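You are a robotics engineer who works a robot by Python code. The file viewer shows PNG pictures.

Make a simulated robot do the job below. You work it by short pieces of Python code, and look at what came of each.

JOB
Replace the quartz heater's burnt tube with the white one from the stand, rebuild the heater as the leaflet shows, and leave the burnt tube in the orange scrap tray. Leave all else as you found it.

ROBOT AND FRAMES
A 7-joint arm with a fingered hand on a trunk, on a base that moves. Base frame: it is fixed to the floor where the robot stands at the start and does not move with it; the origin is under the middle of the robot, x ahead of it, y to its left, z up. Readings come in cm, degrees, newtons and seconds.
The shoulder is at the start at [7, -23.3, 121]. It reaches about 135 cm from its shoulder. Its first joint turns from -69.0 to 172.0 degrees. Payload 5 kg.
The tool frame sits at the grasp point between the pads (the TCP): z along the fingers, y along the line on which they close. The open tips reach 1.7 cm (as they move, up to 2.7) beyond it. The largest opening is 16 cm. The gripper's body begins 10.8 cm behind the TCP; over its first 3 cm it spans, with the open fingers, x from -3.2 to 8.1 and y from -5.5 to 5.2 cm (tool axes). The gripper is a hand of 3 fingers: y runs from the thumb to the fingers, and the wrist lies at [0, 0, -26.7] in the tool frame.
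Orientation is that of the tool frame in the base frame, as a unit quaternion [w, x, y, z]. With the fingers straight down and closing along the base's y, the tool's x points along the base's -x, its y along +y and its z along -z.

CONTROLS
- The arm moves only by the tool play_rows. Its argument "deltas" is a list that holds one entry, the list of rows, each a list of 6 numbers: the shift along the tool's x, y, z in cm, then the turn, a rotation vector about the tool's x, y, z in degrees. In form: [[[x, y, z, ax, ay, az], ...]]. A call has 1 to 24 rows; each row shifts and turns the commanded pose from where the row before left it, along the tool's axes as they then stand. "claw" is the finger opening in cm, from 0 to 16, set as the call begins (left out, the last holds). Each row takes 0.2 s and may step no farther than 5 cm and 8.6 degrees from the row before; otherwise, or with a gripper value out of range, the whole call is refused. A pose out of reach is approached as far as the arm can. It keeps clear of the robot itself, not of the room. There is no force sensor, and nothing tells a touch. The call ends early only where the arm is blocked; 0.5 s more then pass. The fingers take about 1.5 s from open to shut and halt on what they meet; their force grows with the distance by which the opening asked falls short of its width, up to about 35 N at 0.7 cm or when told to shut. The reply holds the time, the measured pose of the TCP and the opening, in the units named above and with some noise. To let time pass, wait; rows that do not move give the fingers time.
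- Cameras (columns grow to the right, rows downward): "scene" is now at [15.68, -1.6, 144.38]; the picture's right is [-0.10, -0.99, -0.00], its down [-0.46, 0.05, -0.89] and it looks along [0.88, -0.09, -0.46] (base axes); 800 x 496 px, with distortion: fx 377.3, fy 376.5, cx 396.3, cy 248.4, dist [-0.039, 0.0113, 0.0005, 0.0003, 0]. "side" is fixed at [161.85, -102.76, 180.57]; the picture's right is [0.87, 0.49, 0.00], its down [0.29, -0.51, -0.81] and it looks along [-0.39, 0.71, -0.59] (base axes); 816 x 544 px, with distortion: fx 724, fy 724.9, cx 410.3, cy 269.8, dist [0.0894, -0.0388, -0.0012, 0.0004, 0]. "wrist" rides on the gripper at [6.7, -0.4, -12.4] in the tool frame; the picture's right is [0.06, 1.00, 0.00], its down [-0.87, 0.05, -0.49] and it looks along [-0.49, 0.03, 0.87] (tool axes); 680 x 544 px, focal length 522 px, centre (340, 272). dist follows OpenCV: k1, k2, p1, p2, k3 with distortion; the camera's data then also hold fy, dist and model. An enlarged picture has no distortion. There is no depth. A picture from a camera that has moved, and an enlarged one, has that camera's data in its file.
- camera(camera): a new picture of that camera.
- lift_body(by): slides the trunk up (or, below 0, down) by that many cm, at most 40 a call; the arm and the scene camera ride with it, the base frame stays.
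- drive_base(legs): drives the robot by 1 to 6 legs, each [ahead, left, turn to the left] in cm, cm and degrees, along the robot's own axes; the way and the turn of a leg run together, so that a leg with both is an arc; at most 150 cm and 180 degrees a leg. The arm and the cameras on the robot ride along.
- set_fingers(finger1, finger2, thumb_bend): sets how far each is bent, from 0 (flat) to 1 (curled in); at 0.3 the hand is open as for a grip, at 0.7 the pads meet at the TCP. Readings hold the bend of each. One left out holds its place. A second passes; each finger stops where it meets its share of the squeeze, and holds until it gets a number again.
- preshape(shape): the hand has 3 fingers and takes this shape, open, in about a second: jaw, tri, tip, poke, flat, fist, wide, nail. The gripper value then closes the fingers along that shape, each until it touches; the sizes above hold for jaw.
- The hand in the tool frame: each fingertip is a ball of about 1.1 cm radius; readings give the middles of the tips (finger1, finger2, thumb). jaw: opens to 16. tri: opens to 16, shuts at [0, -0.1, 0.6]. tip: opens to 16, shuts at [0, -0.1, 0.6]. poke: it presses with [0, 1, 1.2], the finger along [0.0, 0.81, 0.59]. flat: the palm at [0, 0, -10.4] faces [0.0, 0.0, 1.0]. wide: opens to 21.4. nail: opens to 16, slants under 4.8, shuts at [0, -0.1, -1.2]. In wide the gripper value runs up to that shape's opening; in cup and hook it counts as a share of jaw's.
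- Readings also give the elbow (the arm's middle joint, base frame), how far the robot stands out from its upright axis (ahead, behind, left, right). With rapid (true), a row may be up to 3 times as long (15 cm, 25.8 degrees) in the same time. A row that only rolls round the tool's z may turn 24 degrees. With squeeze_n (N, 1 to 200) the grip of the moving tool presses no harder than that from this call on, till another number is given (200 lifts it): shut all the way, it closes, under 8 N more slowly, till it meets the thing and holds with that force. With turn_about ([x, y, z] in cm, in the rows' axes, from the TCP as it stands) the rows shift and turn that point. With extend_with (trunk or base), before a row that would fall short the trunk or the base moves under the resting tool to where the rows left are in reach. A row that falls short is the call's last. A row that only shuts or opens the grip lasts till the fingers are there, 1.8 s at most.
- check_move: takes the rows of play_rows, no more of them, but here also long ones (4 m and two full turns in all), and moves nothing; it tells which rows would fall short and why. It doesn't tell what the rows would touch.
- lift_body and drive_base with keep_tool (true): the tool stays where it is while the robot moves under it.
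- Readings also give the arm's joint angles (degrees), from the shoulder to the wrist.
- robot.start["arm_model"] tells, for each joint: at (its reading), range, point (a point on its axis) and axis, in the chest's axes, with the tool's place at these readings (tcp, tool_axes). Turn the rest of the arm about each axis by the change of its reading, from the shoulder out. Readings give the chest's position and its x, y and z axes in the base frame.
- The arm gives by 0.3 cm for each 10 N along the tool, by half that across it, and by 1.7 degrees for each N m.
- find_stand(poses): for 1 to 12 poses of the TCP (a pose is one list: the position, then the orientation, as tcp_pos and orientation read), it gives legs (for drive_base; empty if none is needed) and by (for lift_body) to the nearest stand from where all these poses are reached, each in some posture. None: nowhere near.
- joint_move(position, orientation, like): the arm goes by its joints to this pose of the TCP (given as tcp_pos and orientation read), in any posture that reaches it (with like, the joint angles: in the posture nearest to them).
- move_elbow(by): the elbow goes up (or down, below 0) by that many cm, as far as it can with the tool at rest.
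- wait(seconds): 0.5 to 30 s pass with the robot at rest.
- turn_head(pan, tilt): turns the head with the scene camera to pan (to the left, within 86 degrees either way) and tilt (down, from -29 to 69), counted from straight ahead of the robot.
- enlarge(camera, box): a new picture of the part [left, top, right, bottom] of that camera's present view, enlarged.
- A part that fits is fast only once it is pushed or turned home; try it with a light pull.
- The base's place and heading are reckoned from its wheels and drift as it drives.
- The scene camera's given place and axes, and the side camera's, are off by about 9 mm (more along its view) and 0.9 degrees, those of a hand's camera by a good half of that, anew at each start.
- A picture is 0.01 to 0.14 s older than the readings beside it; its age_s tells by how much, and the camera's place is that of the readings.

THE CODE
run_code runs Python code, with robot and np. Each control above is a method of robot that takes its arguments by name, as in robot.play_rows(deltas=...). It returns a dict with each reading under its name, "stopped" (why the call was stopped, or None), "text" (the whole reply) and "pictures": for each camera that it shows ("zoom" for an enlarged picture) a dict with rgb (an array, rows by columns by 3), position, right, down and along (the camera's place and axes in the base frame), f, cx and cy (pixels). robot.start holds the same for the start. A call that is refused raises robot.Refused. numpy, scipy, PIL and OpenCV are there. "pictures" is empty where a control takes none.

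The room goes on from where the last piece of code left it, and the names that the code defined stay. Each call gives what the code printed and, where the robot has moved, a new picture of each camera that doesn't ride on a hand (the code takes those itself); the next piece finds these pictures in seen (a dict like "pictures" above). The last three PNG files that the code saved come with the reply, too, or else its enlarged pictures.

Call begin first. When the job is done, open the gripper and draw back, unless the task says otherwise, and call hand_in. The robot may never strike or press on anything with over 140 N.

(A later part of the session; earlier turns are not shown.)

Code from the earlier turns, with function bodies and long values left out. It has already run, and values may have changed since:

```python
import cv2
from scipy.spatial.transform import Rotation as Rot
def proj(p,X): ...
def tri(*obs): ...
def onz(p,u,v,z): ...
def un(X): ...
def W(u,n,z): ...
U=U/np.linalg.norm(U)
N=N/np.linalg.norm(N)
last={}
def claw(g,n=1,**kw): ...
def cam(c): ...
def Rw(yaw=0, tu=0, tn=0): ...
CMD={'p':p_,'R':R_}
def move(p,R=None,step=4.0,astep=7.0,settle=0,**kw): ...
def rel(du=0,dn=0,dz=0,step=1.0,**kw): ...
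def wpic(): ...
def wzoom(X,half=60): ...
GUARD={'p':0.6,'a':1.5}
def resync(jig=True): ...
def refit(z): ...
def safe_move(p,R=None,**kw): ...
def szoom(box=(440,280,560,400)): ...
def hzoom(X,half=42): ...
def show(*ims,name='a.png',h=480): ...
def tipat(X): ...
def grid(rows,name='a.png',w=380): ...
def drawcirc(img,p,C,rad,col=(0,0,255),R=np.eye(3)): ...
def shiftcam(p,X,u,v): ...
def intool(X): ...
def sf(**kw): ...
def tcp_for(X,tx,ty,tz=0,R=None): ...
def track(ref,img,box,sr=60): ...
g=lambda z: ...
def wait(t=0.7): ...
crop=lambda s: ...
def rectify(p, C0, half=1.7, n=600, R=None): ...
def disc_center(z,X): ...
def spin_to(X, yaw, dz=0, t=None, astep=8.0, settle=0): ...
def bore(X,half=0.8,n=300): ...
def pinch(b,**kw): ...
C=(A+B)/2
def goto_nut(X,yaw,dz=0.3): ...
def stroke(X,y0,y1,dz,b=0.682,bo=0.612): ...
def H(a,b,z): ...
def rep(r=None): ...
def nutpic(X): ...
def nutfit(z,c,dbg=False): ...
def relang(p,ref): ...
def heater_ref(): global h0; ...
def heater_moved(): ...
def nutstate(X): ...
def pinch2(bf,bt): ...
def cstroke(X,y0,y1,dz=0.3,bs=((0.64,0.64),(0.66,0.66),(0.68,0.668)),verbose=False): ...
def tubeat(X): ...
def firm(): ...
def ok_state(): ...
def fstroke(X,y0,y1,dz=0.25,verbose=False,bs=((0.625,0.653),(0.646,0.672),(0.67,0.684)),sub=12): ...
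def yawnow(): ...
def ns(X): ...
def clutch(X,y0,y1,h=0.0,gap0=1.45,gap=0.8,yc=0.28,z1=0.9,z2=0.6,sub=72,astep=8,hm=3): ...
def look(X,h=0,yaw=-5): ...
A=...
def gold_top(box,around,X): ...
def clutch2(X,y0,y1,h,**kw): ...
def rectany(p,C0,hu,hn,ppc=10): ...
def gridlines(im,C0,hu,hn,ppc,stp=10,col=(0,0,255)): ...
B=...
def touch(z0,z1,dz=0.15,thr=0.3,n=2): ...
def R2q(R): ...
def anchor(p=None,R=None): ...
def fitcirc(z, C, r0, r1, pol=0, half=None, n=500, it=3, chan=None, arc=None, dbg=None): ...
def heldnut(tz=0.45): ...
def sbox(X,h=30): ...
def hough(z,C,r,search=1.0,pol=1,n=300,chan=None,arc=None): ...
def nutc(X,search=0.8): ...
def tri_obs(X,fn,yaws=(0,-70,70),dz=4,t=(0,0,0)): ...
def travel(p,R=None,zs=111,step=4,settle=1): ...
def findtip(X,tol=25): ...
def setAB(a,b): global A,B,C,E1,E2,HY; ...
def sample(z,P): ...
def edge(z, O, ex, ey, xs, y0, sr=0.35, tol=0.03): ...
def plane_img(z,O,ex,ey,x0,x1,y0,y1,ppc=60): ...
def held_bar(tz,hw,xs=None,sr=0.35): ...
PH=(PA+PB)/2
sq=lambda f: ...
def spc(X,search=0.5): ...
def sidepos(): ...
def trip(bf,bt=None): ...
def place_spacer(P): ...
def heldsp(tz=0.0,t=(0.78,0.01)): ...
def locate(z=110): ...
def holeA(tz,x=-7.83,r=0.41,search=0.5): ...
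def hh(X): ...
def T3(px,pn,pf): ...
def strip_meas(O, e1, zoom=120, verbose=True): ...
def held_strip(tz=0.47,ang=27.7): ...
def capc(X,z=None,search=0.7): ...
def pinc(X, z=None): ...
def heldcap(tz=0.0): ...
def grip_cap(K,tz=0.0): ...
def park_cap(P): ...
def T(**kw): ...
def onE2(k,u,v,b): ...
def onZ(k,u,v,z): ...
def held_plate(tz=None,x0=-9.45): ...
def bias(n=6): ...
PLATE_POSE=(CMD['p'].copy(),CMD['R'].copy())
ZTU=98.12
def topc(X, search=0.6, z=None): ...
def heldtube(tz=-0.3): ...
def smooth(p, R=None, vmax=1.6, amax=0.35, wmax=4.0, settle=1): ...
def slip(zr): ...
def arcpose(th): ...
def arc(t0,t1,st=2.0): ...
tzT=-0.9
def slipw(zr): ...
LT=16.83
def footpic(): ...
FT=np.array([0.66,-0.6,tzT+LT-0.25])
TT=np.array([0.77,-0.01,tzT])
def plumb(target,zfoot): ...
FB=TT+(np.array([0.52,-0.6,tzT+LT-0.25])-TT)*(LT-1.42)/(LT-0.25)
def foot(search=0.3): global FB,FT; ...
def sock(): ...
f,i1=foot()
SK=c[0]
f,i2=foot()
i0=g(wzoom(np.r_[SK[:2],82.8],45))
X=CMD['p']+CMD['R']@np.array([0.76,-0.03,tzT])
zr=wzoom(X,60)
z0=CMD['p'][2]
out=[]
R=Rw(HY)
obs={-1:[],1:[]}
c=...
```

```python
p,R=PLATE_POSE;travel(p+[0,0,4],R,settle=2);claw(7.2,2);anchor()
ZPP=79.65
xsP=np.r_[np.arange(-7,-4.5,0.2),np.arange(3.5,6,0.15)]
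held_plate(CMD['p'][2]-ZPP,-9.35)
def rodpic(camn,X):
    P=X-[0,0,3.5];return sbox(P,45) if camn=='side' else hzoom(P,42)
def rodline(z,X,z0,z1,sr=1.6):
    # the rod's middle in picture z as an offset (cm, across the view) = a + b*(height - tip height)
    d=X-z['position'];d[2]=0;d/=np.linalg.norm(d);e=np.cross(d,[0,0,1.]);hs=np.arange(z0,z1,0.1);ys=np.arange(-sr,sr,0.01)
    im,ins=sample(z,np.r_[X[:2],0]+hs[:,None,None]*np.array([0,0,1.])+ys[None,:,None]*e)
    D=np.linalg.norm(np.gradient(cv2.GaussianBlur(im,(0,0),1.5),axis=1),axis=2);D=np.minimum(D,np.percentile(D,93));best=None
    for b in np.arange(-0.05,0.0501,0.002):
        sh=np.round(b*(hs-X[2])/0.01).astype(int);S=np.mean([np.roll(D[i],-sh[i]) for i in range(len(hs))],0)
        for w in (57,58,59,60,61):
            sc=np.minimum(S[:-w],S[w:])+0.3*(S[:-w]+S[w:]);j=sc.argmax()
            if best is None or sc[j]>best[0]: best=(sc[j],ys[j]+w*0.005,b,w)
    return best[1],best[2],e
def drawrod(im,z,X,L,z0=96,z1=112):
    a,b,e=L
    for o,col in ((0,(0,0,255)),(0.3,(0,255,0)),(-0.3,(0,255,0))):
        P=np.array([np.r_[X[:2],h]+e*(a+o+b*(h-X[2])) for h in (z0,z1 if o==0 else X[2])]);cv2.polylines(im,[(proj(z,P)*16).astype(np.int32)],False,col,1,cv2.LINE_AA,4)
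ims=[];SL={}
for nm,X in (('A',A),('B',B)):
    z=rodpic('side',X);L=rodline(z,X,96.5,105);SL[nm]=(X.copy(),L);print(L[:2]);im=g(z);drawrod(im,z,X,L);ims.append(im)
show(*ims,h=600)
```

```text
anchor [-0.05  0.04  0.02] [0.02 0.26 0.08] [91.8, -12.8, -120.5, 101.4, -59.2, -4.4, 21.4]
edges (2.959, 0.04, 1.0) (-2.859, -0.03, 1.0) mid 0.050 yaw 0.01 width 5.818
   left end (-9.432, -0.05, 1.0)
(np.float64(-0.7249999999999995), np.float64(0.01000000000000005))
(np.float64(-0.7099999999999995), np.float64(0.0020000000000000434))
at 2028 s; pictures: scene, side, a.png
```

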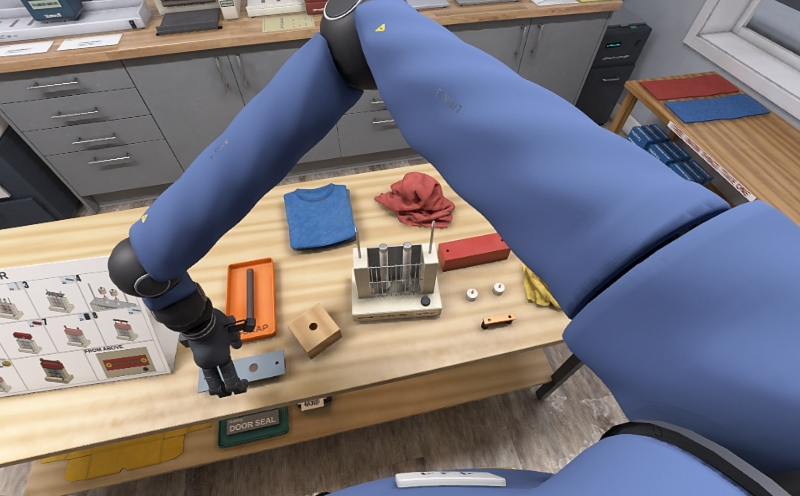

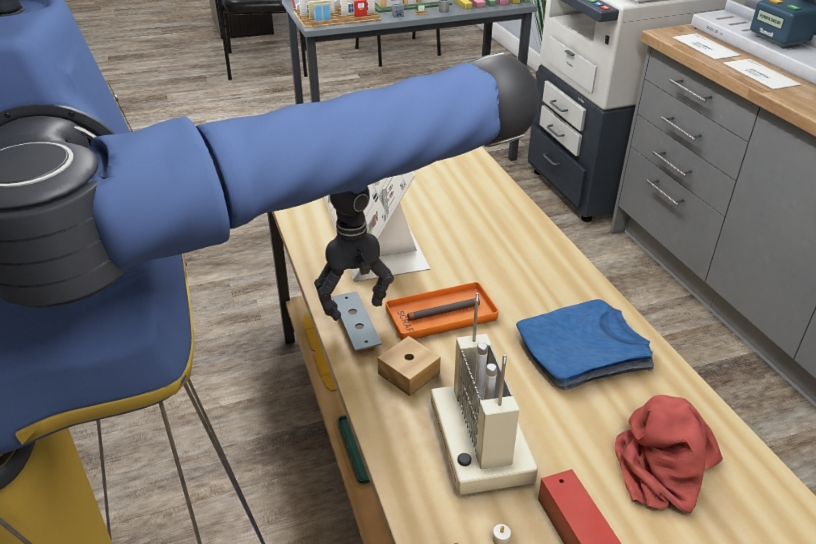

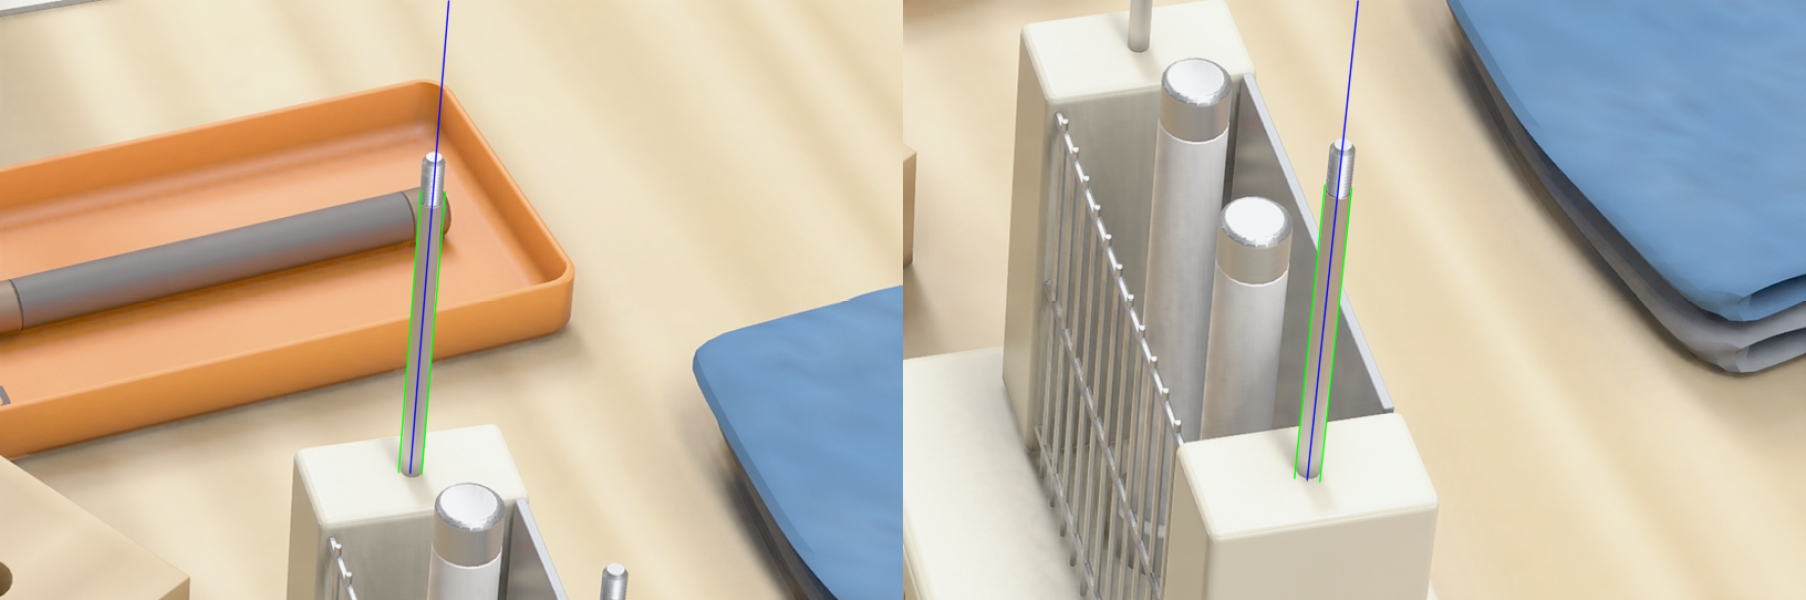

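```python
SL['A']=(SL['A'][0],(-0.76,0.002,SL['A'][1][2]))
move(np.r_[CMD['p'][:2],80.08],step=0.8,settle=3);tzP=80.08-ZPP
w,O,m,yw=held_bar(tzP,2.9,xsP);held_plate(tzP,-9.4)
if abs(m+0.03)>0.06: move(CMD['p']+CMD['R'][:,1]*(m+0.03),settle=2);held_plate(tzP,-9.4)
for gp in (6.3,5.95,5.6,5.2):
    claw(gp,3);rep()
held_plate(tzP,-9.4)
rel(dz=0.6,step=0.15,settle=2);held_plate(tzP,-9.4)
rel(dz=2,step=0.4,settle=2);i=held_plate(tzP,-9.4)
show(i,g(sbox(PH,45)))
```

```text
edges (2.948, 0.04, 1.0) (-2.867, 0.05, 1.0) mid 0.040 yaw 0.04 width 5.815
edges (2.948, 0.03, 1.0) (-2.867, 0.05, 1.0) mid 0.040 yaw 0.04 width 5.815
   left end (-9.386, -0.08, 1.0)
edges (2.955, 0.04, 1.0) (-2.86, 0.04, 1.0) mid 0.048 yaw 0.04 width 5.815
   left end (-9.386, -0.05, 1.0)
2031.2 z 80.08 [0.55, 0.54, 0.54] 6.32 [[1.49, 4.27, 0.64], [-1.52, 4.28, 0.67], [-0.01, -4.28, 0.4]] [-0.05 -0.02 -0.03] [0.02 0.26 0.08]
2032.1 z 80.08 [0.55, 0.55, 0.55] 5.86 [[1.55, 4.08, 0.54], [-1.44, 4.1, 0.68], [-0.01, -4.09, 0.55]] [-0.06 -0.03 -0.03] [0.02 0.26 0.08]
2032.9 z 80.08 [0.56, 0.56, 0.56] 5.73 [[1.47, 3.95, 0.67], [-1.46, 3.9, 0.57], [-0.01, -4.09, 0.55]] [-0.06 -0.11 -0.03] [0.02 0.26 0.08]
2034.2 z 80.08 [0.57, 0.57, 0.57] 5.37 [[1.51, 3.74, 0.6], [-1.41, 3.76, 0.61], [0.01, -3.86, 0.49]] [-0.    0.01  0.02] [0.02 0.26 0.08]
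edges (2.901, 0.19, 1.0) (-2.92, 0.24, 1.0) mid -0.010 yaw 0.21 width 5.821
   left end (-9.408, 0.23, 1.0)
edges (2.846, 0.3, 1.0) (-2.942, 0.17, 1.0) mid -0.048 yaw 0.23 width 5.788
   left end (-9.24, -0.22, 1.0)
edges (2.845, 0.41, 1.0) (-2.941, 0.2, 1.0) mid -0.048 yaw 0.30 width 5.786
   left end (-9.196, -0.47, 1.0)
at 2038 s; pictures: scene, side, a.png
```

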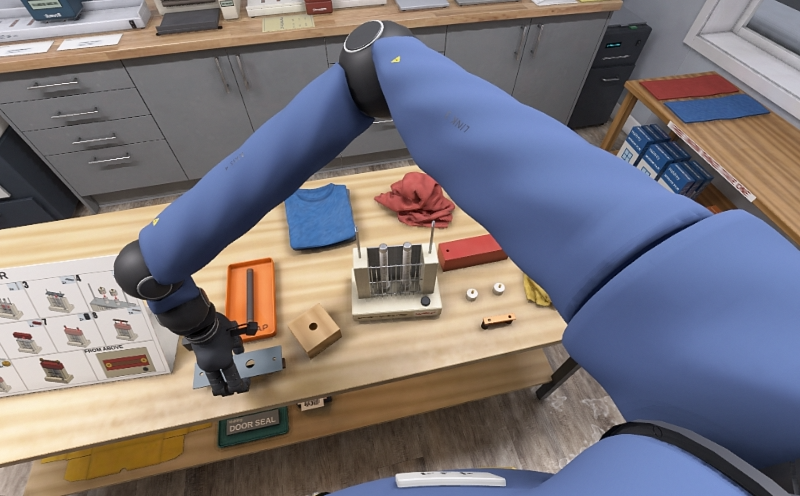

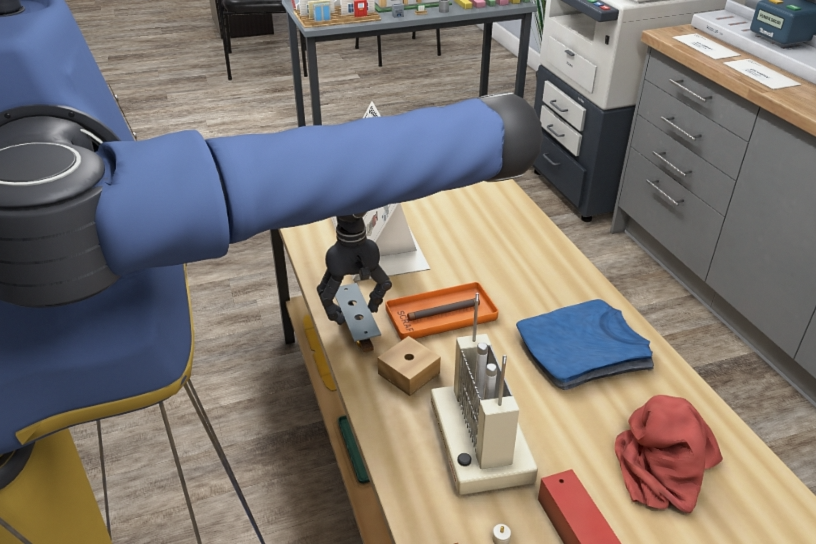

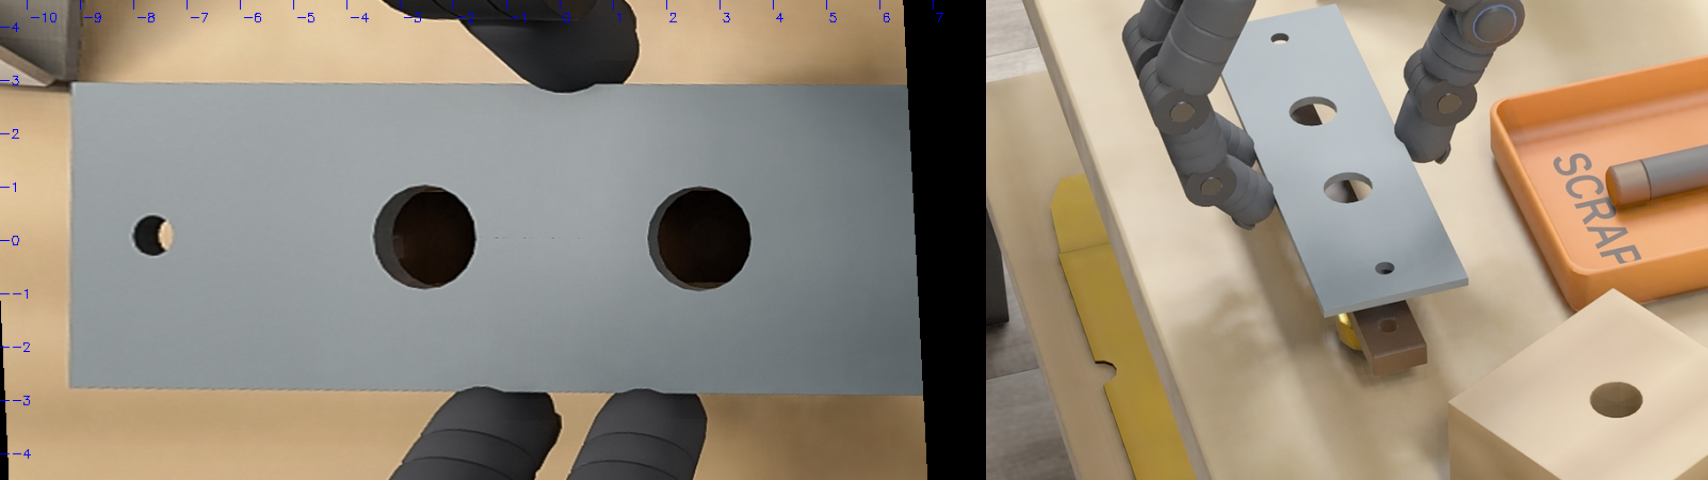

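```python
move(np.r_[CMD['p'][:2],80.6],step=0.5);move(np.r_[CMD['p'][:2],80.15],step=0.12,settle=2)
claw(5.65,2);claw(6.3,2)
move(np.r_[CMD['p'][:2],79.85],step=0.15,settle=2);tzP=79.85-ZPP;held_plate(tzP,-9.4)
for gp in (5.95,5.6,5.2):
    claw(gp,3);rep()
held_plate(tzP,-9.4)
rel(dz=0.6,step=0.15,settle=2);held_plate(tzP,-9.4)
rel(dz=2,step=0.4,settle=2);i=held_plate(tzP,-9.4);wait(2);held_plate(tzP,-9.4)
show(i,g(sbox(PH,45)))
```

```text
edges (2.883, 0.23, 1.0) (-2.951, 0.24, 1.0) mid -0.034 yaw 0.23 width 5.834
   left end (-9.387, -0.25, 1.0)
2043.9 z 79.85 [0.55, 0.55, 0.55] 6.04 [[1.51, 4.01, 0.63], [-1.49, 4.12, 0.56], [-0.03, -4.2, 0.51]] [-0.08 -0.02  0.04] [0.02 0.26 0.08]
2044.9 z 79.85 [0.56, 0.56, 0.56] 5.69 [[1.46, 3.87, 0.57], [-1.5, 3.9, 0.64], [-0.01, -4.11, 0.59]] [-0.08 -0.03  0.04] [0.02 0.26 0.08]
2046.2 z 79.85 [0.62, 0.62, 0.63] 3.05 [[1.52, 2.64, 0.68], [-1.49, 2.56, 0.6], [0.01, -2.81, 0.53]] [-0.08 -0.    0.02] [0.02 0.26 0.08]
edges (2.855, 1.19, 0.23) (-2.8, 1.06, 0.3) mid 0.028 yaw 1.12 width 5.655
   left end (-10.394, -40.42, 0.24)
edges (2.825, -1.18, 0.23) (-2.995, 1.3, 0.27) mid -0.085 yaw 0.06 width 5.820
   left end (-9.353, 5.53, 0.21)
edges (2.628, -0.37, 0.43) (-2.718, 0.31, 0.3) mid -0.045 yaw -0.03 width 5.346
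   left end (-9.352, -0.62, 0.18)
edges (2.708, -1.55, 0.4) (-2.849, 1.79, 0.3) mid -0.071 yaw 0.12 width 5.557
   left end (-9.59, -2.91, 0.21)
at 2051 s; pictures: scene, side, a.png
```

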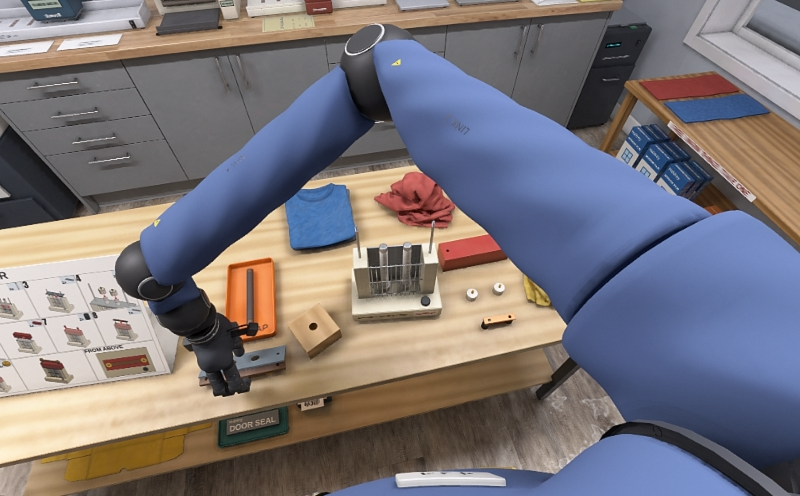

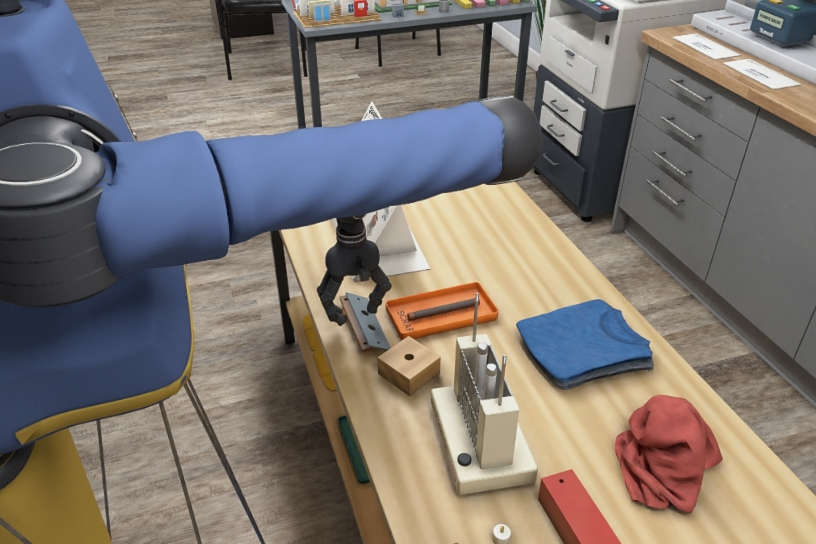

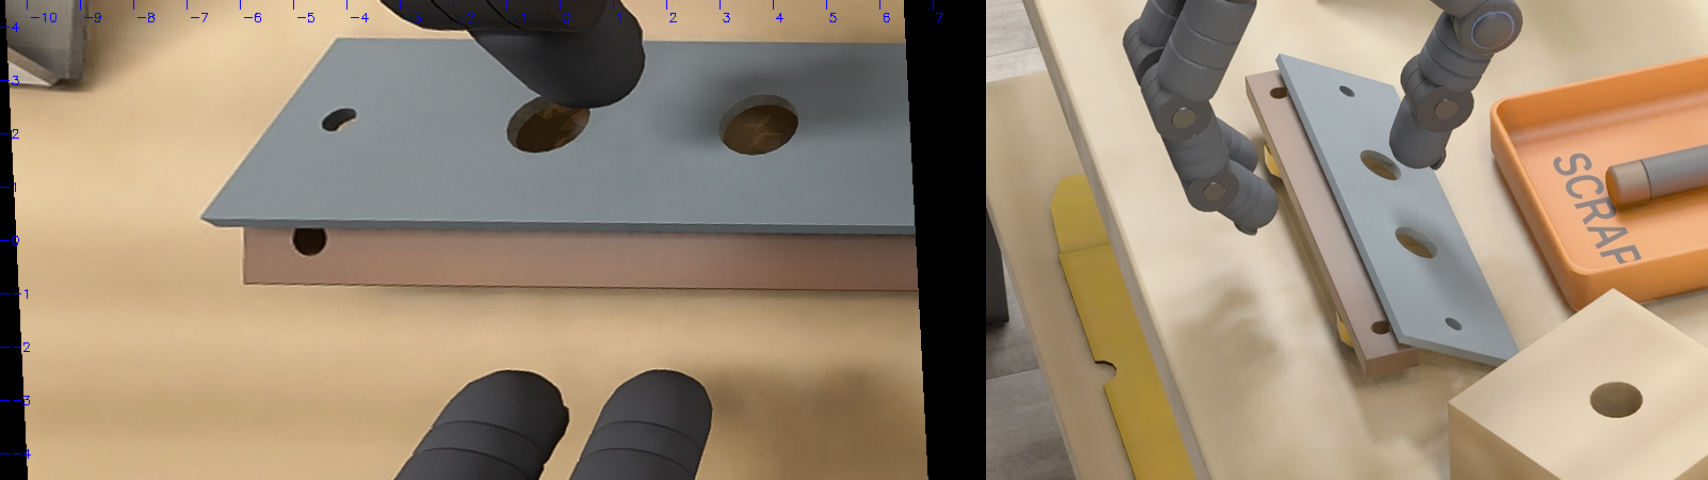

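```python
rel(dz=6,step=1.5,settle=1);claw(8,3)
V={}
for name,pp,yw in (('x',W(75,61,88),0),('f',W(72.3,61,88),-85),('n',W(72.3,63,88),85)):
    move(pp,Rw(yw),settle=3);V[name]=wpic()
move(W(72.3,60.3,90),Rw(0),settle=1)
sx=sbox(W(72.3,62,78),40)
ims=[]
robot.preshape(shape='nail')
for gp in (7.0,6.2,5.4,4.6):
    claw(gp,6);rep();ims.append(g(sbox(CMD['p']+[0,0,1.5],30)))
robot.preshape(shape='jaw');claw(8,2)
grid([[V['x'],V['f'],V['n'],sx],ims],w=470)
```

```text
2071.3 z 90.00 [0.53, 0.53, 0.52] 7.04 [[1.45, 4.55, 0.5], [-1.51, 4.51, 0.57], [-0.04, -4.7, 0.44]] [-0.01  0.03  0.05] [-0.11 -0.04  0.26]
2073.5 z 90.00 [0.56, 0.56, 0.44] 6.19 [[1.45, 4.08, -0.09], [-1.51, 4.07, -0.15], [0.0, -4.36, -0.19]] [-0.01  0.03  0.05] [-0.11 -0.04  0.26]
2075.5 z 90.00 [0.59, 0.59, 0.43] 5.39 [[1.41, 3.9, -0.65], [-1.53, 3.87, -0.72], [-0.03, -3.85, -0.77]] [-0.01  0.03  0.05] [-0.26  0.02  0.26]
2077.9 z 90.00 [0.63, 0.63, 0.47] 4.76 [[1.5, 3.33, -1.18], [-1.54, 3.29, -1.23], [-0.02, -3.52, -1.28]] [-0.01  0.03  0.05] [-0.11 -0.04  0.26]
at 2081 s; pictures: scene, side, a.png
```

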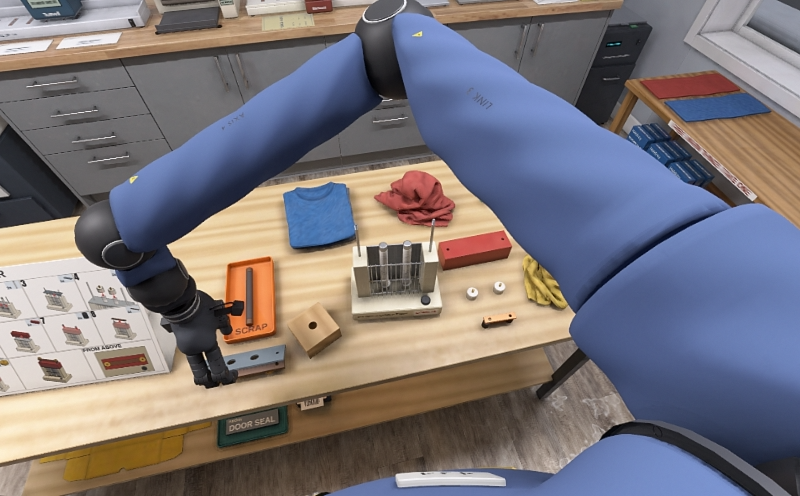

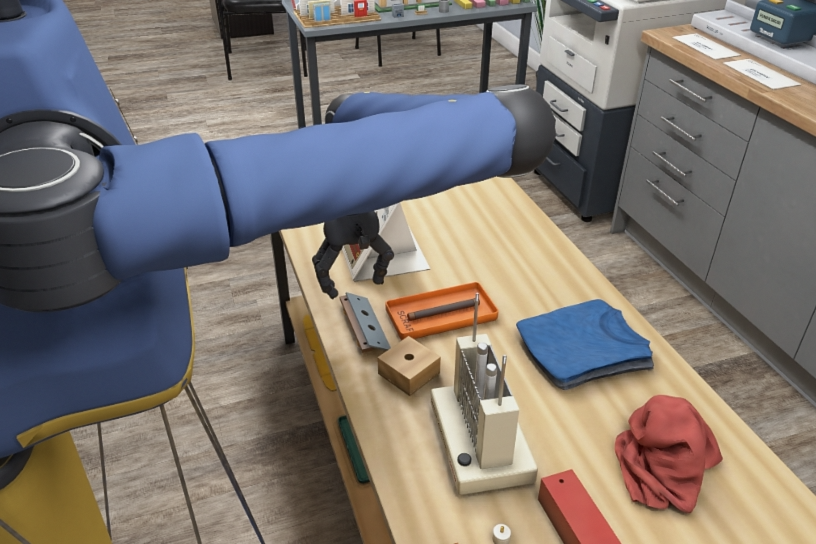

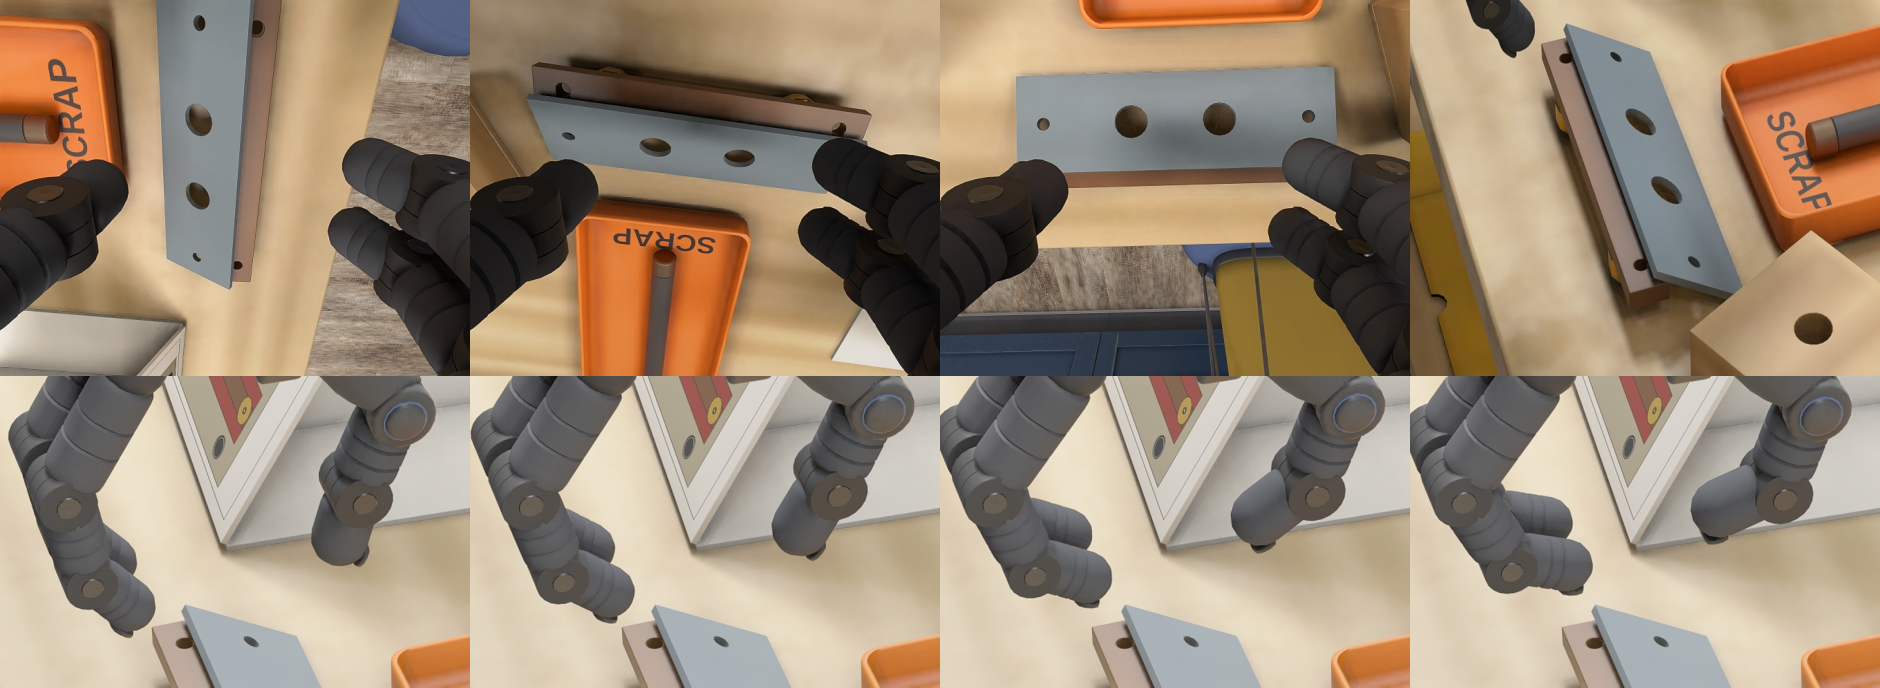

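```python
k=680/470
def T(**kw):
    off=dict(x=0,f=470,n=940)
    P,r=tri(*[(V[n],(v[0]-off[n])*k,v[1]*k) for n,v in kw.items()]);return un(P),r
print('A low',T(x=(167,260),n=(1016,76)),'B low',T(n=(1334,67),f=(551,156)))
print('holeA',T(x=(197,257),n=(1043,124)),'holeB',T(x=(199,22),n=(1308,116),f=(568,136)))
print('tubeA',T(x=(197,195),n=(1131,121),f=(739,158)),'tubeB',T(x=(198,119),n=(1219,118),f=(655,147)))
print('A up',T(x=(231,288),f=(867,141)))
print('handle A near',T(x=(250,282),f=(871,111)),'B near',un(onz(V['f'],(532-470)*k,64*k,79.27)))
C0=W(74,63,76.8)
ims=[gridlines(rectany(V[n],W(74,63,zz),16,9,28),W(74,63,zz),16,9,28,2) for n,zz in (('n',76.8),('f',76.8),('n',79.0),('f',79.27))]
grid([ims[:2],ims[2:]],w=896)
```

```text
A low (array([63.07, 65.64, 77.28]), [0.05, 0.05]) B low (array([82.02, 65.41, 76.82]), [0.04, 0.04])
holeA (array([64.6 , 63.14, 78.63]), [0.0, 0.0]) holeB (array([80.25, 63.03, 78.55]), [0.01, 0.03, 0.02])
tubeA (array([69.78, 63.11, 78.49]), [0.04, 0.03, 0.03]) tubeB (array([75.01, 63.08, 78.48]), [0.01, 0.01, 0.01])
A up (array([62.84, 60.53, 79.76]), [0.07, 0.07])
handle A near (array([62.79, 59.05, 78.96]), [0.14, 0.14]) B near [81.71 58.88 79.27]
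at 2081 s; pictures: a.png
```

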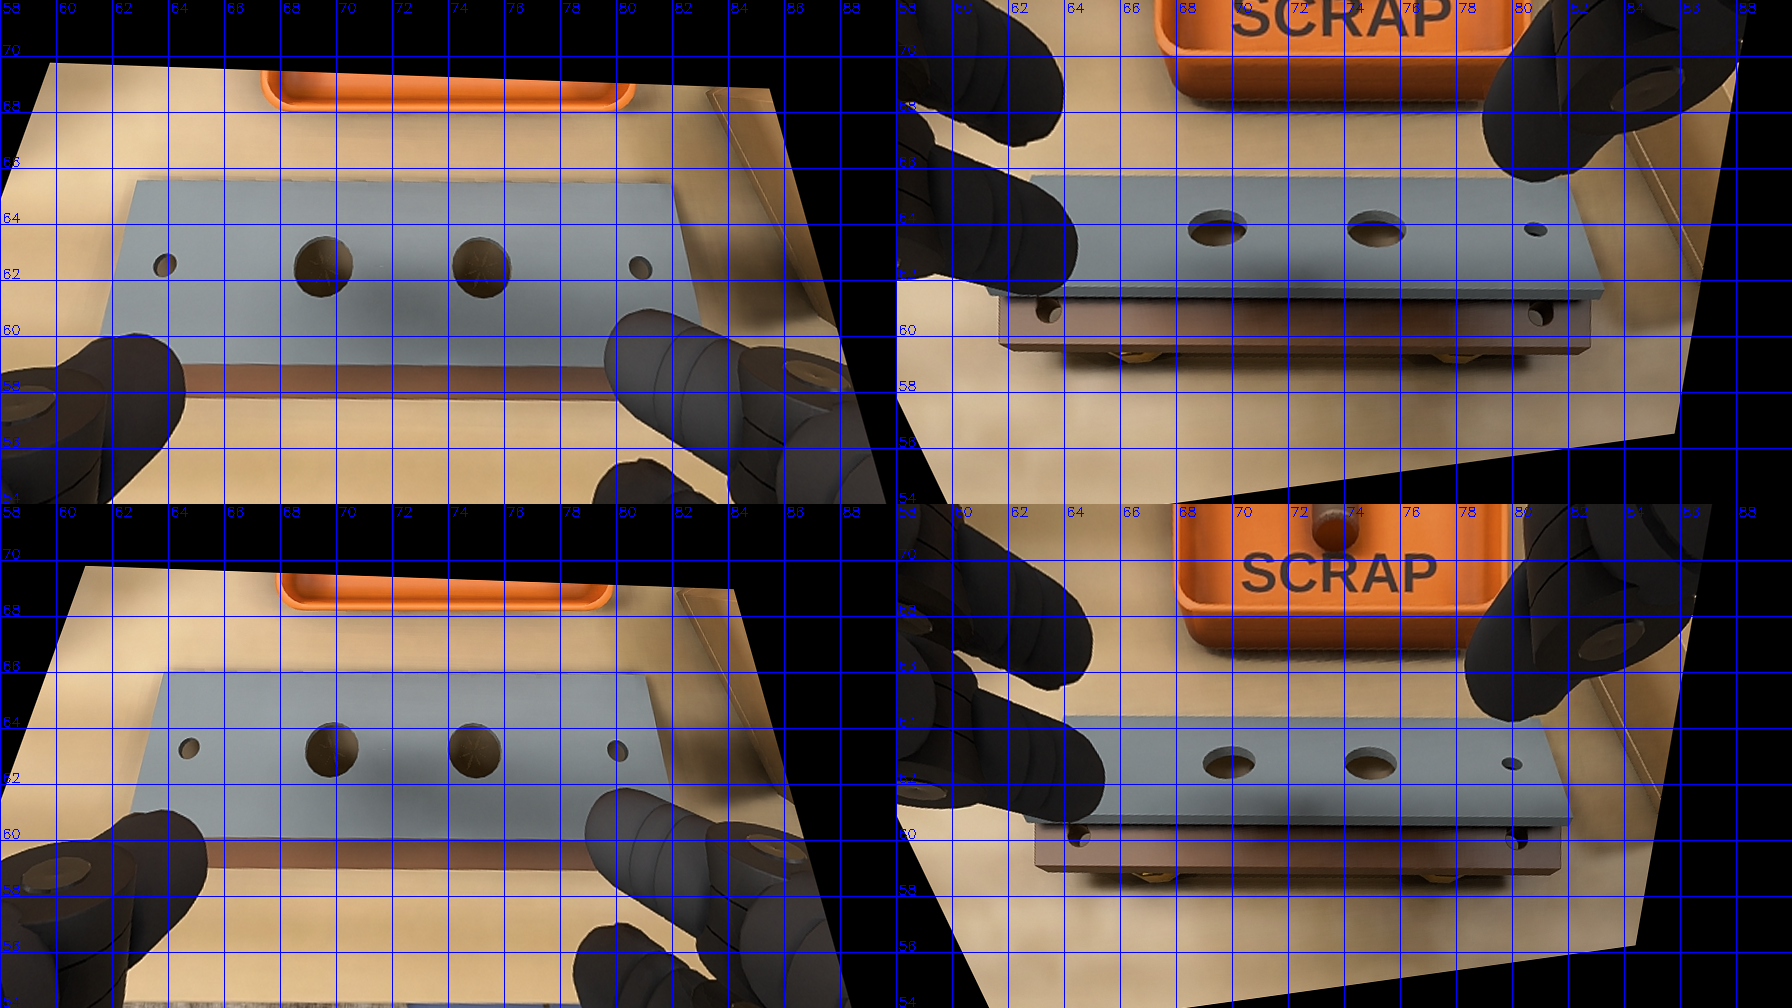

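```python
move(W(72.4,63,95),Rw(90),step=3,settle=1)
r=robot.preshape(shape='wide');last['r']=r;rep();ims=[]
for gp in (20.5,19.5,18.6):
    claw(gp,6);rep()
p=cam('scene')
show(g(sbox(CMD['p']+[0,0,4],75)),g(hzoom(CMD['p']+[0,0,4],75)),wpic(),h=560)
```

```text
2085.2 z 95.00 [0.1, 0.09, 0.31] 18.26 [[1.46, 11.65, -1.09], [-1.44, 11.64, -1.0], [0.06, -11.71, -1.16]] [ 0.04  0.03 -0.06] [-0.09 -0.21 -0.25]
2087.0 z 95.00 [0.13, 0.12, 0.0] 20.43 [[1.47, 11.38, -0.93], [-1.53, 11.3, -0.92], [0.03, -11.44, -1.11]] [ 0.04  0.03 -0.06] [-0.09 -0.21 -0.25]
2089.0 z 95.00 [0.17, 0.17, 0.03] 19.45 [[1.47, 10.77, -0.48], [-1.58, 10.71, -0.44], [-0.03, -10.93, -0.74]] [ 0.04  0.03 -0.06] [-0.09 -0.21 -0.25]
2091.4 z 95.00 [0.21, 0.21, 0.13] 18.61 [[1.46, 10.26, -0.16], [-1.52, 10.23, -0.21], [0.06, -10.54, -0.27]] [ 0.05  0.03 -0.06] [-0.09 -0.21 -0.25]
at 2091 s; pictures: scene, side, a.png
```

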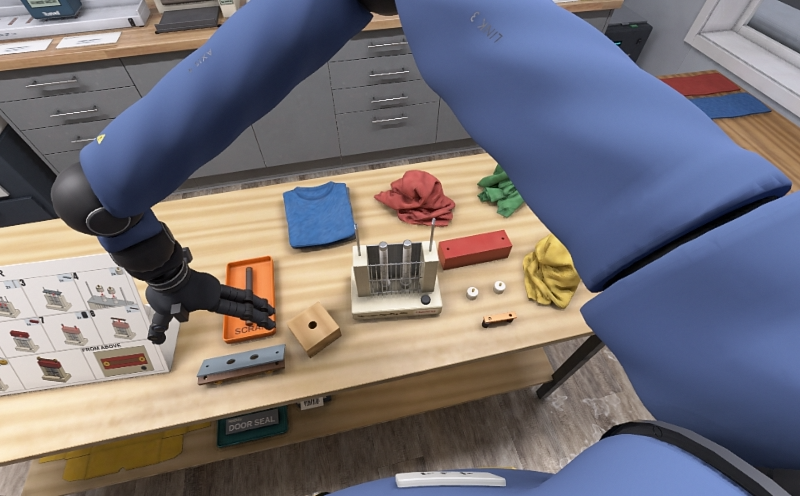

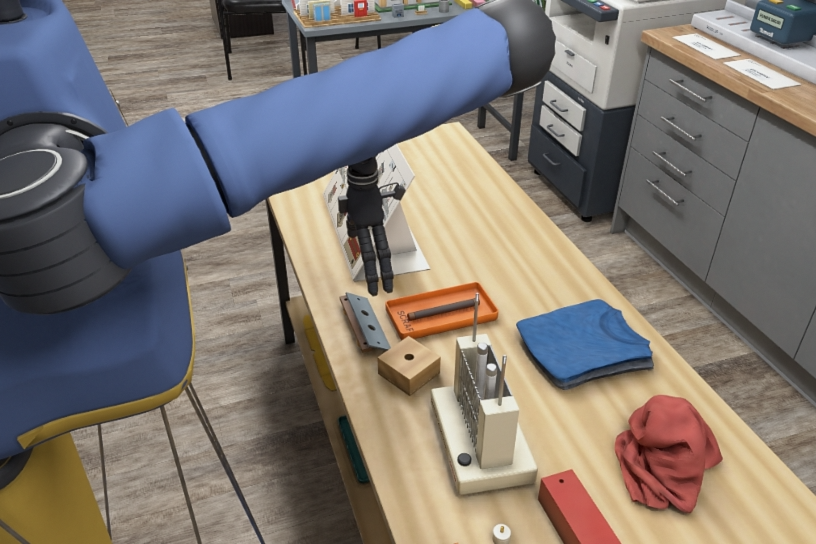

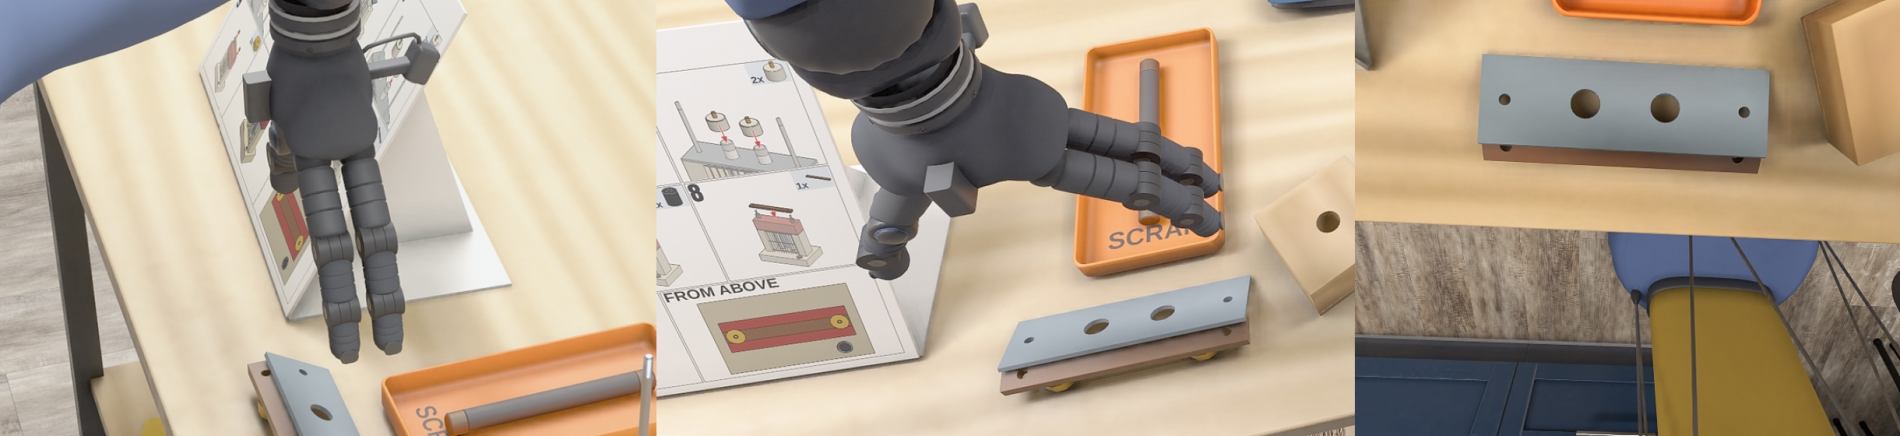

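```python
sl=np.radians(28.5);yP=-0.4
Rt=Rot.from_rotvec(-sl*U).as_matrix()@Rw(90+yP);ex,ez=Rt[:,0],Rt[:,2]
Pm=W(72.4,62.98,78.32);TG=Pm-0.9*ex+0.2*ez+0.05*Rt[:,1]
claw(20.2,3)
smooth(TG-8*ez,Rt,vmax=3,wmax=5,settle=2);print(last['r']['joint angles'])
def plate_meas(O,ex,ey,verbose=True):
    # O = guess of the middle of the top face; ey along the length, ex across
    w=wpic();xs=np.arange(-6,6.01,0.2)
    a,b=edge(w,O,ey,ex,xs,2.9,0.4),edge(w,O,ey,ex,xs,-2.9,0.4);hs=[]
    print('sides',a,b,'mid %.2f width %.2f'%((a[0]+b[0])/2,a[0]-b[0]))
    return w,plane_img(w,O,ey,ex,-12,12,-5,5,40)
Otop=Pm-0.2*ez
w,i0=plate_meas(Otop,ex,Rt[:,1])
smooth(TG-1.5*ez,vmax=1.2,settle=2);rep();w,i1=plate_meas(Otop,ex,Rt[:,1])
grid([[i0,i1],[cv2.resize(g(sbox(Pm,52)),(960,768))[184:584],cv2.resize(g(hzoom(Pm,52)),(960,640))[120:520]]],w=900)
```

```text
[88.8, -9.7, -119.0, 80.2, -61.2, 31.6, -89.5]
sides (2.6, -0.13, 1.0) (-3.276, -0.06, 0.98) mid -0.34 width 5.88
Traceback (most recent call last):
  File "code180", line 14, in <module>
    smooth(TG-1.5*ez,vmax=1.2,settle=2);rep();w,i1=plate_meas(Otop,ex,Rt[:,1])
    ~~~~~~^^^^^^^^^^^^^^^^^^^^^^^^^^^^^
  File "code162", line 11, in smooth
    for i in range(0,len(rows),24): r=rows_call(rows[i:i+24])
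                                      ~~~~~~~~~^^^^^^^^^^^^^^
  File "code30", line 11, in rows_call
    raise RuntimeError('off: %s\n%s'%(e,r['text']))
RuntimeError: off: [ 0.64  0.26  0.91 -3.06 -5.15  1.2 ]
time: 2098.4
tcp_pos: [96.5, -1.88, 80.8]
orientation: [0.144, 0.89, 0.388, -0.194]
finger_gap: 20.21
shape: wide
bend: [0.11, 0.14, 0.0]
fingertips: [[1.47, 11.52, -1.06], [-1.53, 11.08, -0.8], [0.0, -11.31, -0.9]]
joint angles: [86.3, -14.6, -122.7, 76.9, -63.7, 30.5, -88.5]
elbow: [126.03, -17.65, 136.1]
joints allow a turn about the tool's z of: [270.0, -100.0]
trunk travel left (down, up): [-80.9, 13.1]
robot x, y, heading: [79.91, -57.66, 46.7]
stands out: [69.6, 28.0, 39.1, 31.8]
chest position: [80.51, -57.3, 141.71]
chest axes: [[0.6845, 0.729, -0.004], [-0.729, 0.6845, 0.0005], [0.003, 0.0026, 1.0]]
head pan, tilt: [-12.0, 52.0]
at 2098 s; pictures: scene, side
```

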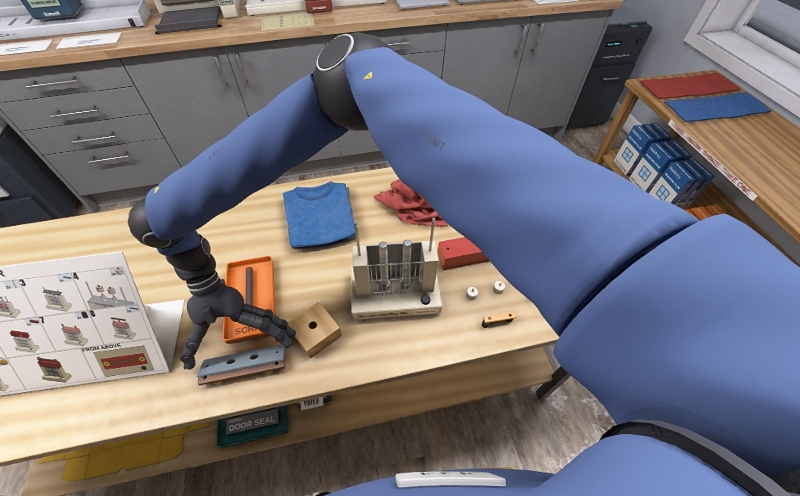

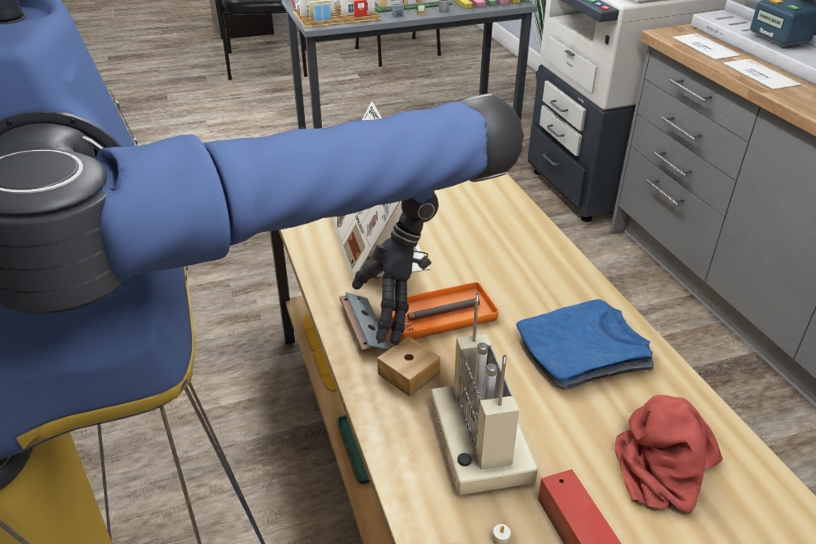

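```python
import inspect
GUARD['p']=5;GUARD['a']=12
r=smooth(CMD['p']-3*ez+np.array([0,0,3.0]),vmax=1.0)
GUARD['p']=2.2;GUARD['a']=2.2
rep(r)
```

```text
2100.9 z 85.53 [0.14, 0.14, 0.0] 20.07 [[1.46, 11.12, -0.83], [-1.53, 11.08, -0.8], [0.0, -11.31, -0.9]] [-0.12  0.07 -0.06] [-0.11  0.   -0.46]
at 2101 s; pictures: scene, side
```

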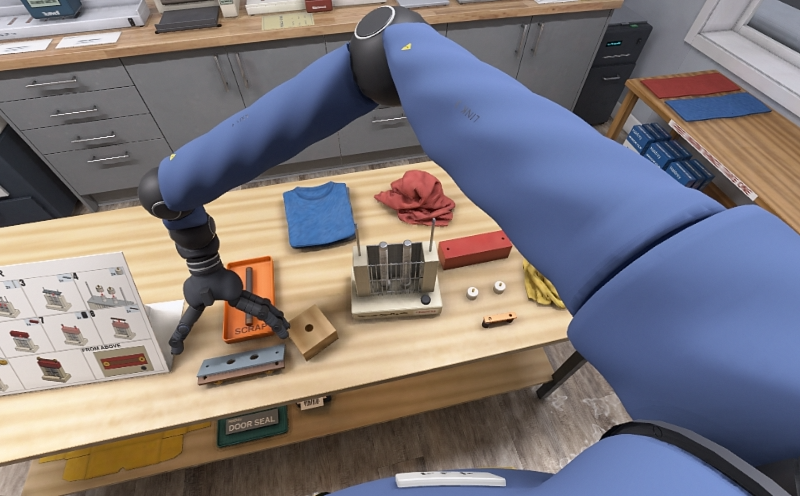

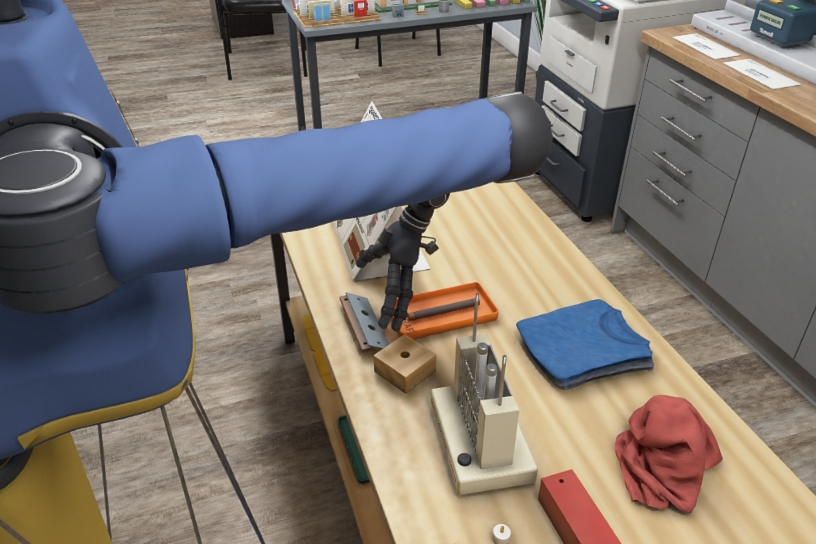

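```python
anchor()
a=hzoom(W(76,63,78),half=60);b=sbox(W(76,63,78),50);w=wpic()
grid([[a,b],[w,wzoom(W(80,63,78),150)]],w=760)
```

```text
anchor [-0.11  0.01 -0.04] [-0.11  0.   -0.46] [88.4, -9.1, -118.0, 82.4, -61.3, 30.2, -87.6]
at 2103 s; pictures: scene, side, a.png
```

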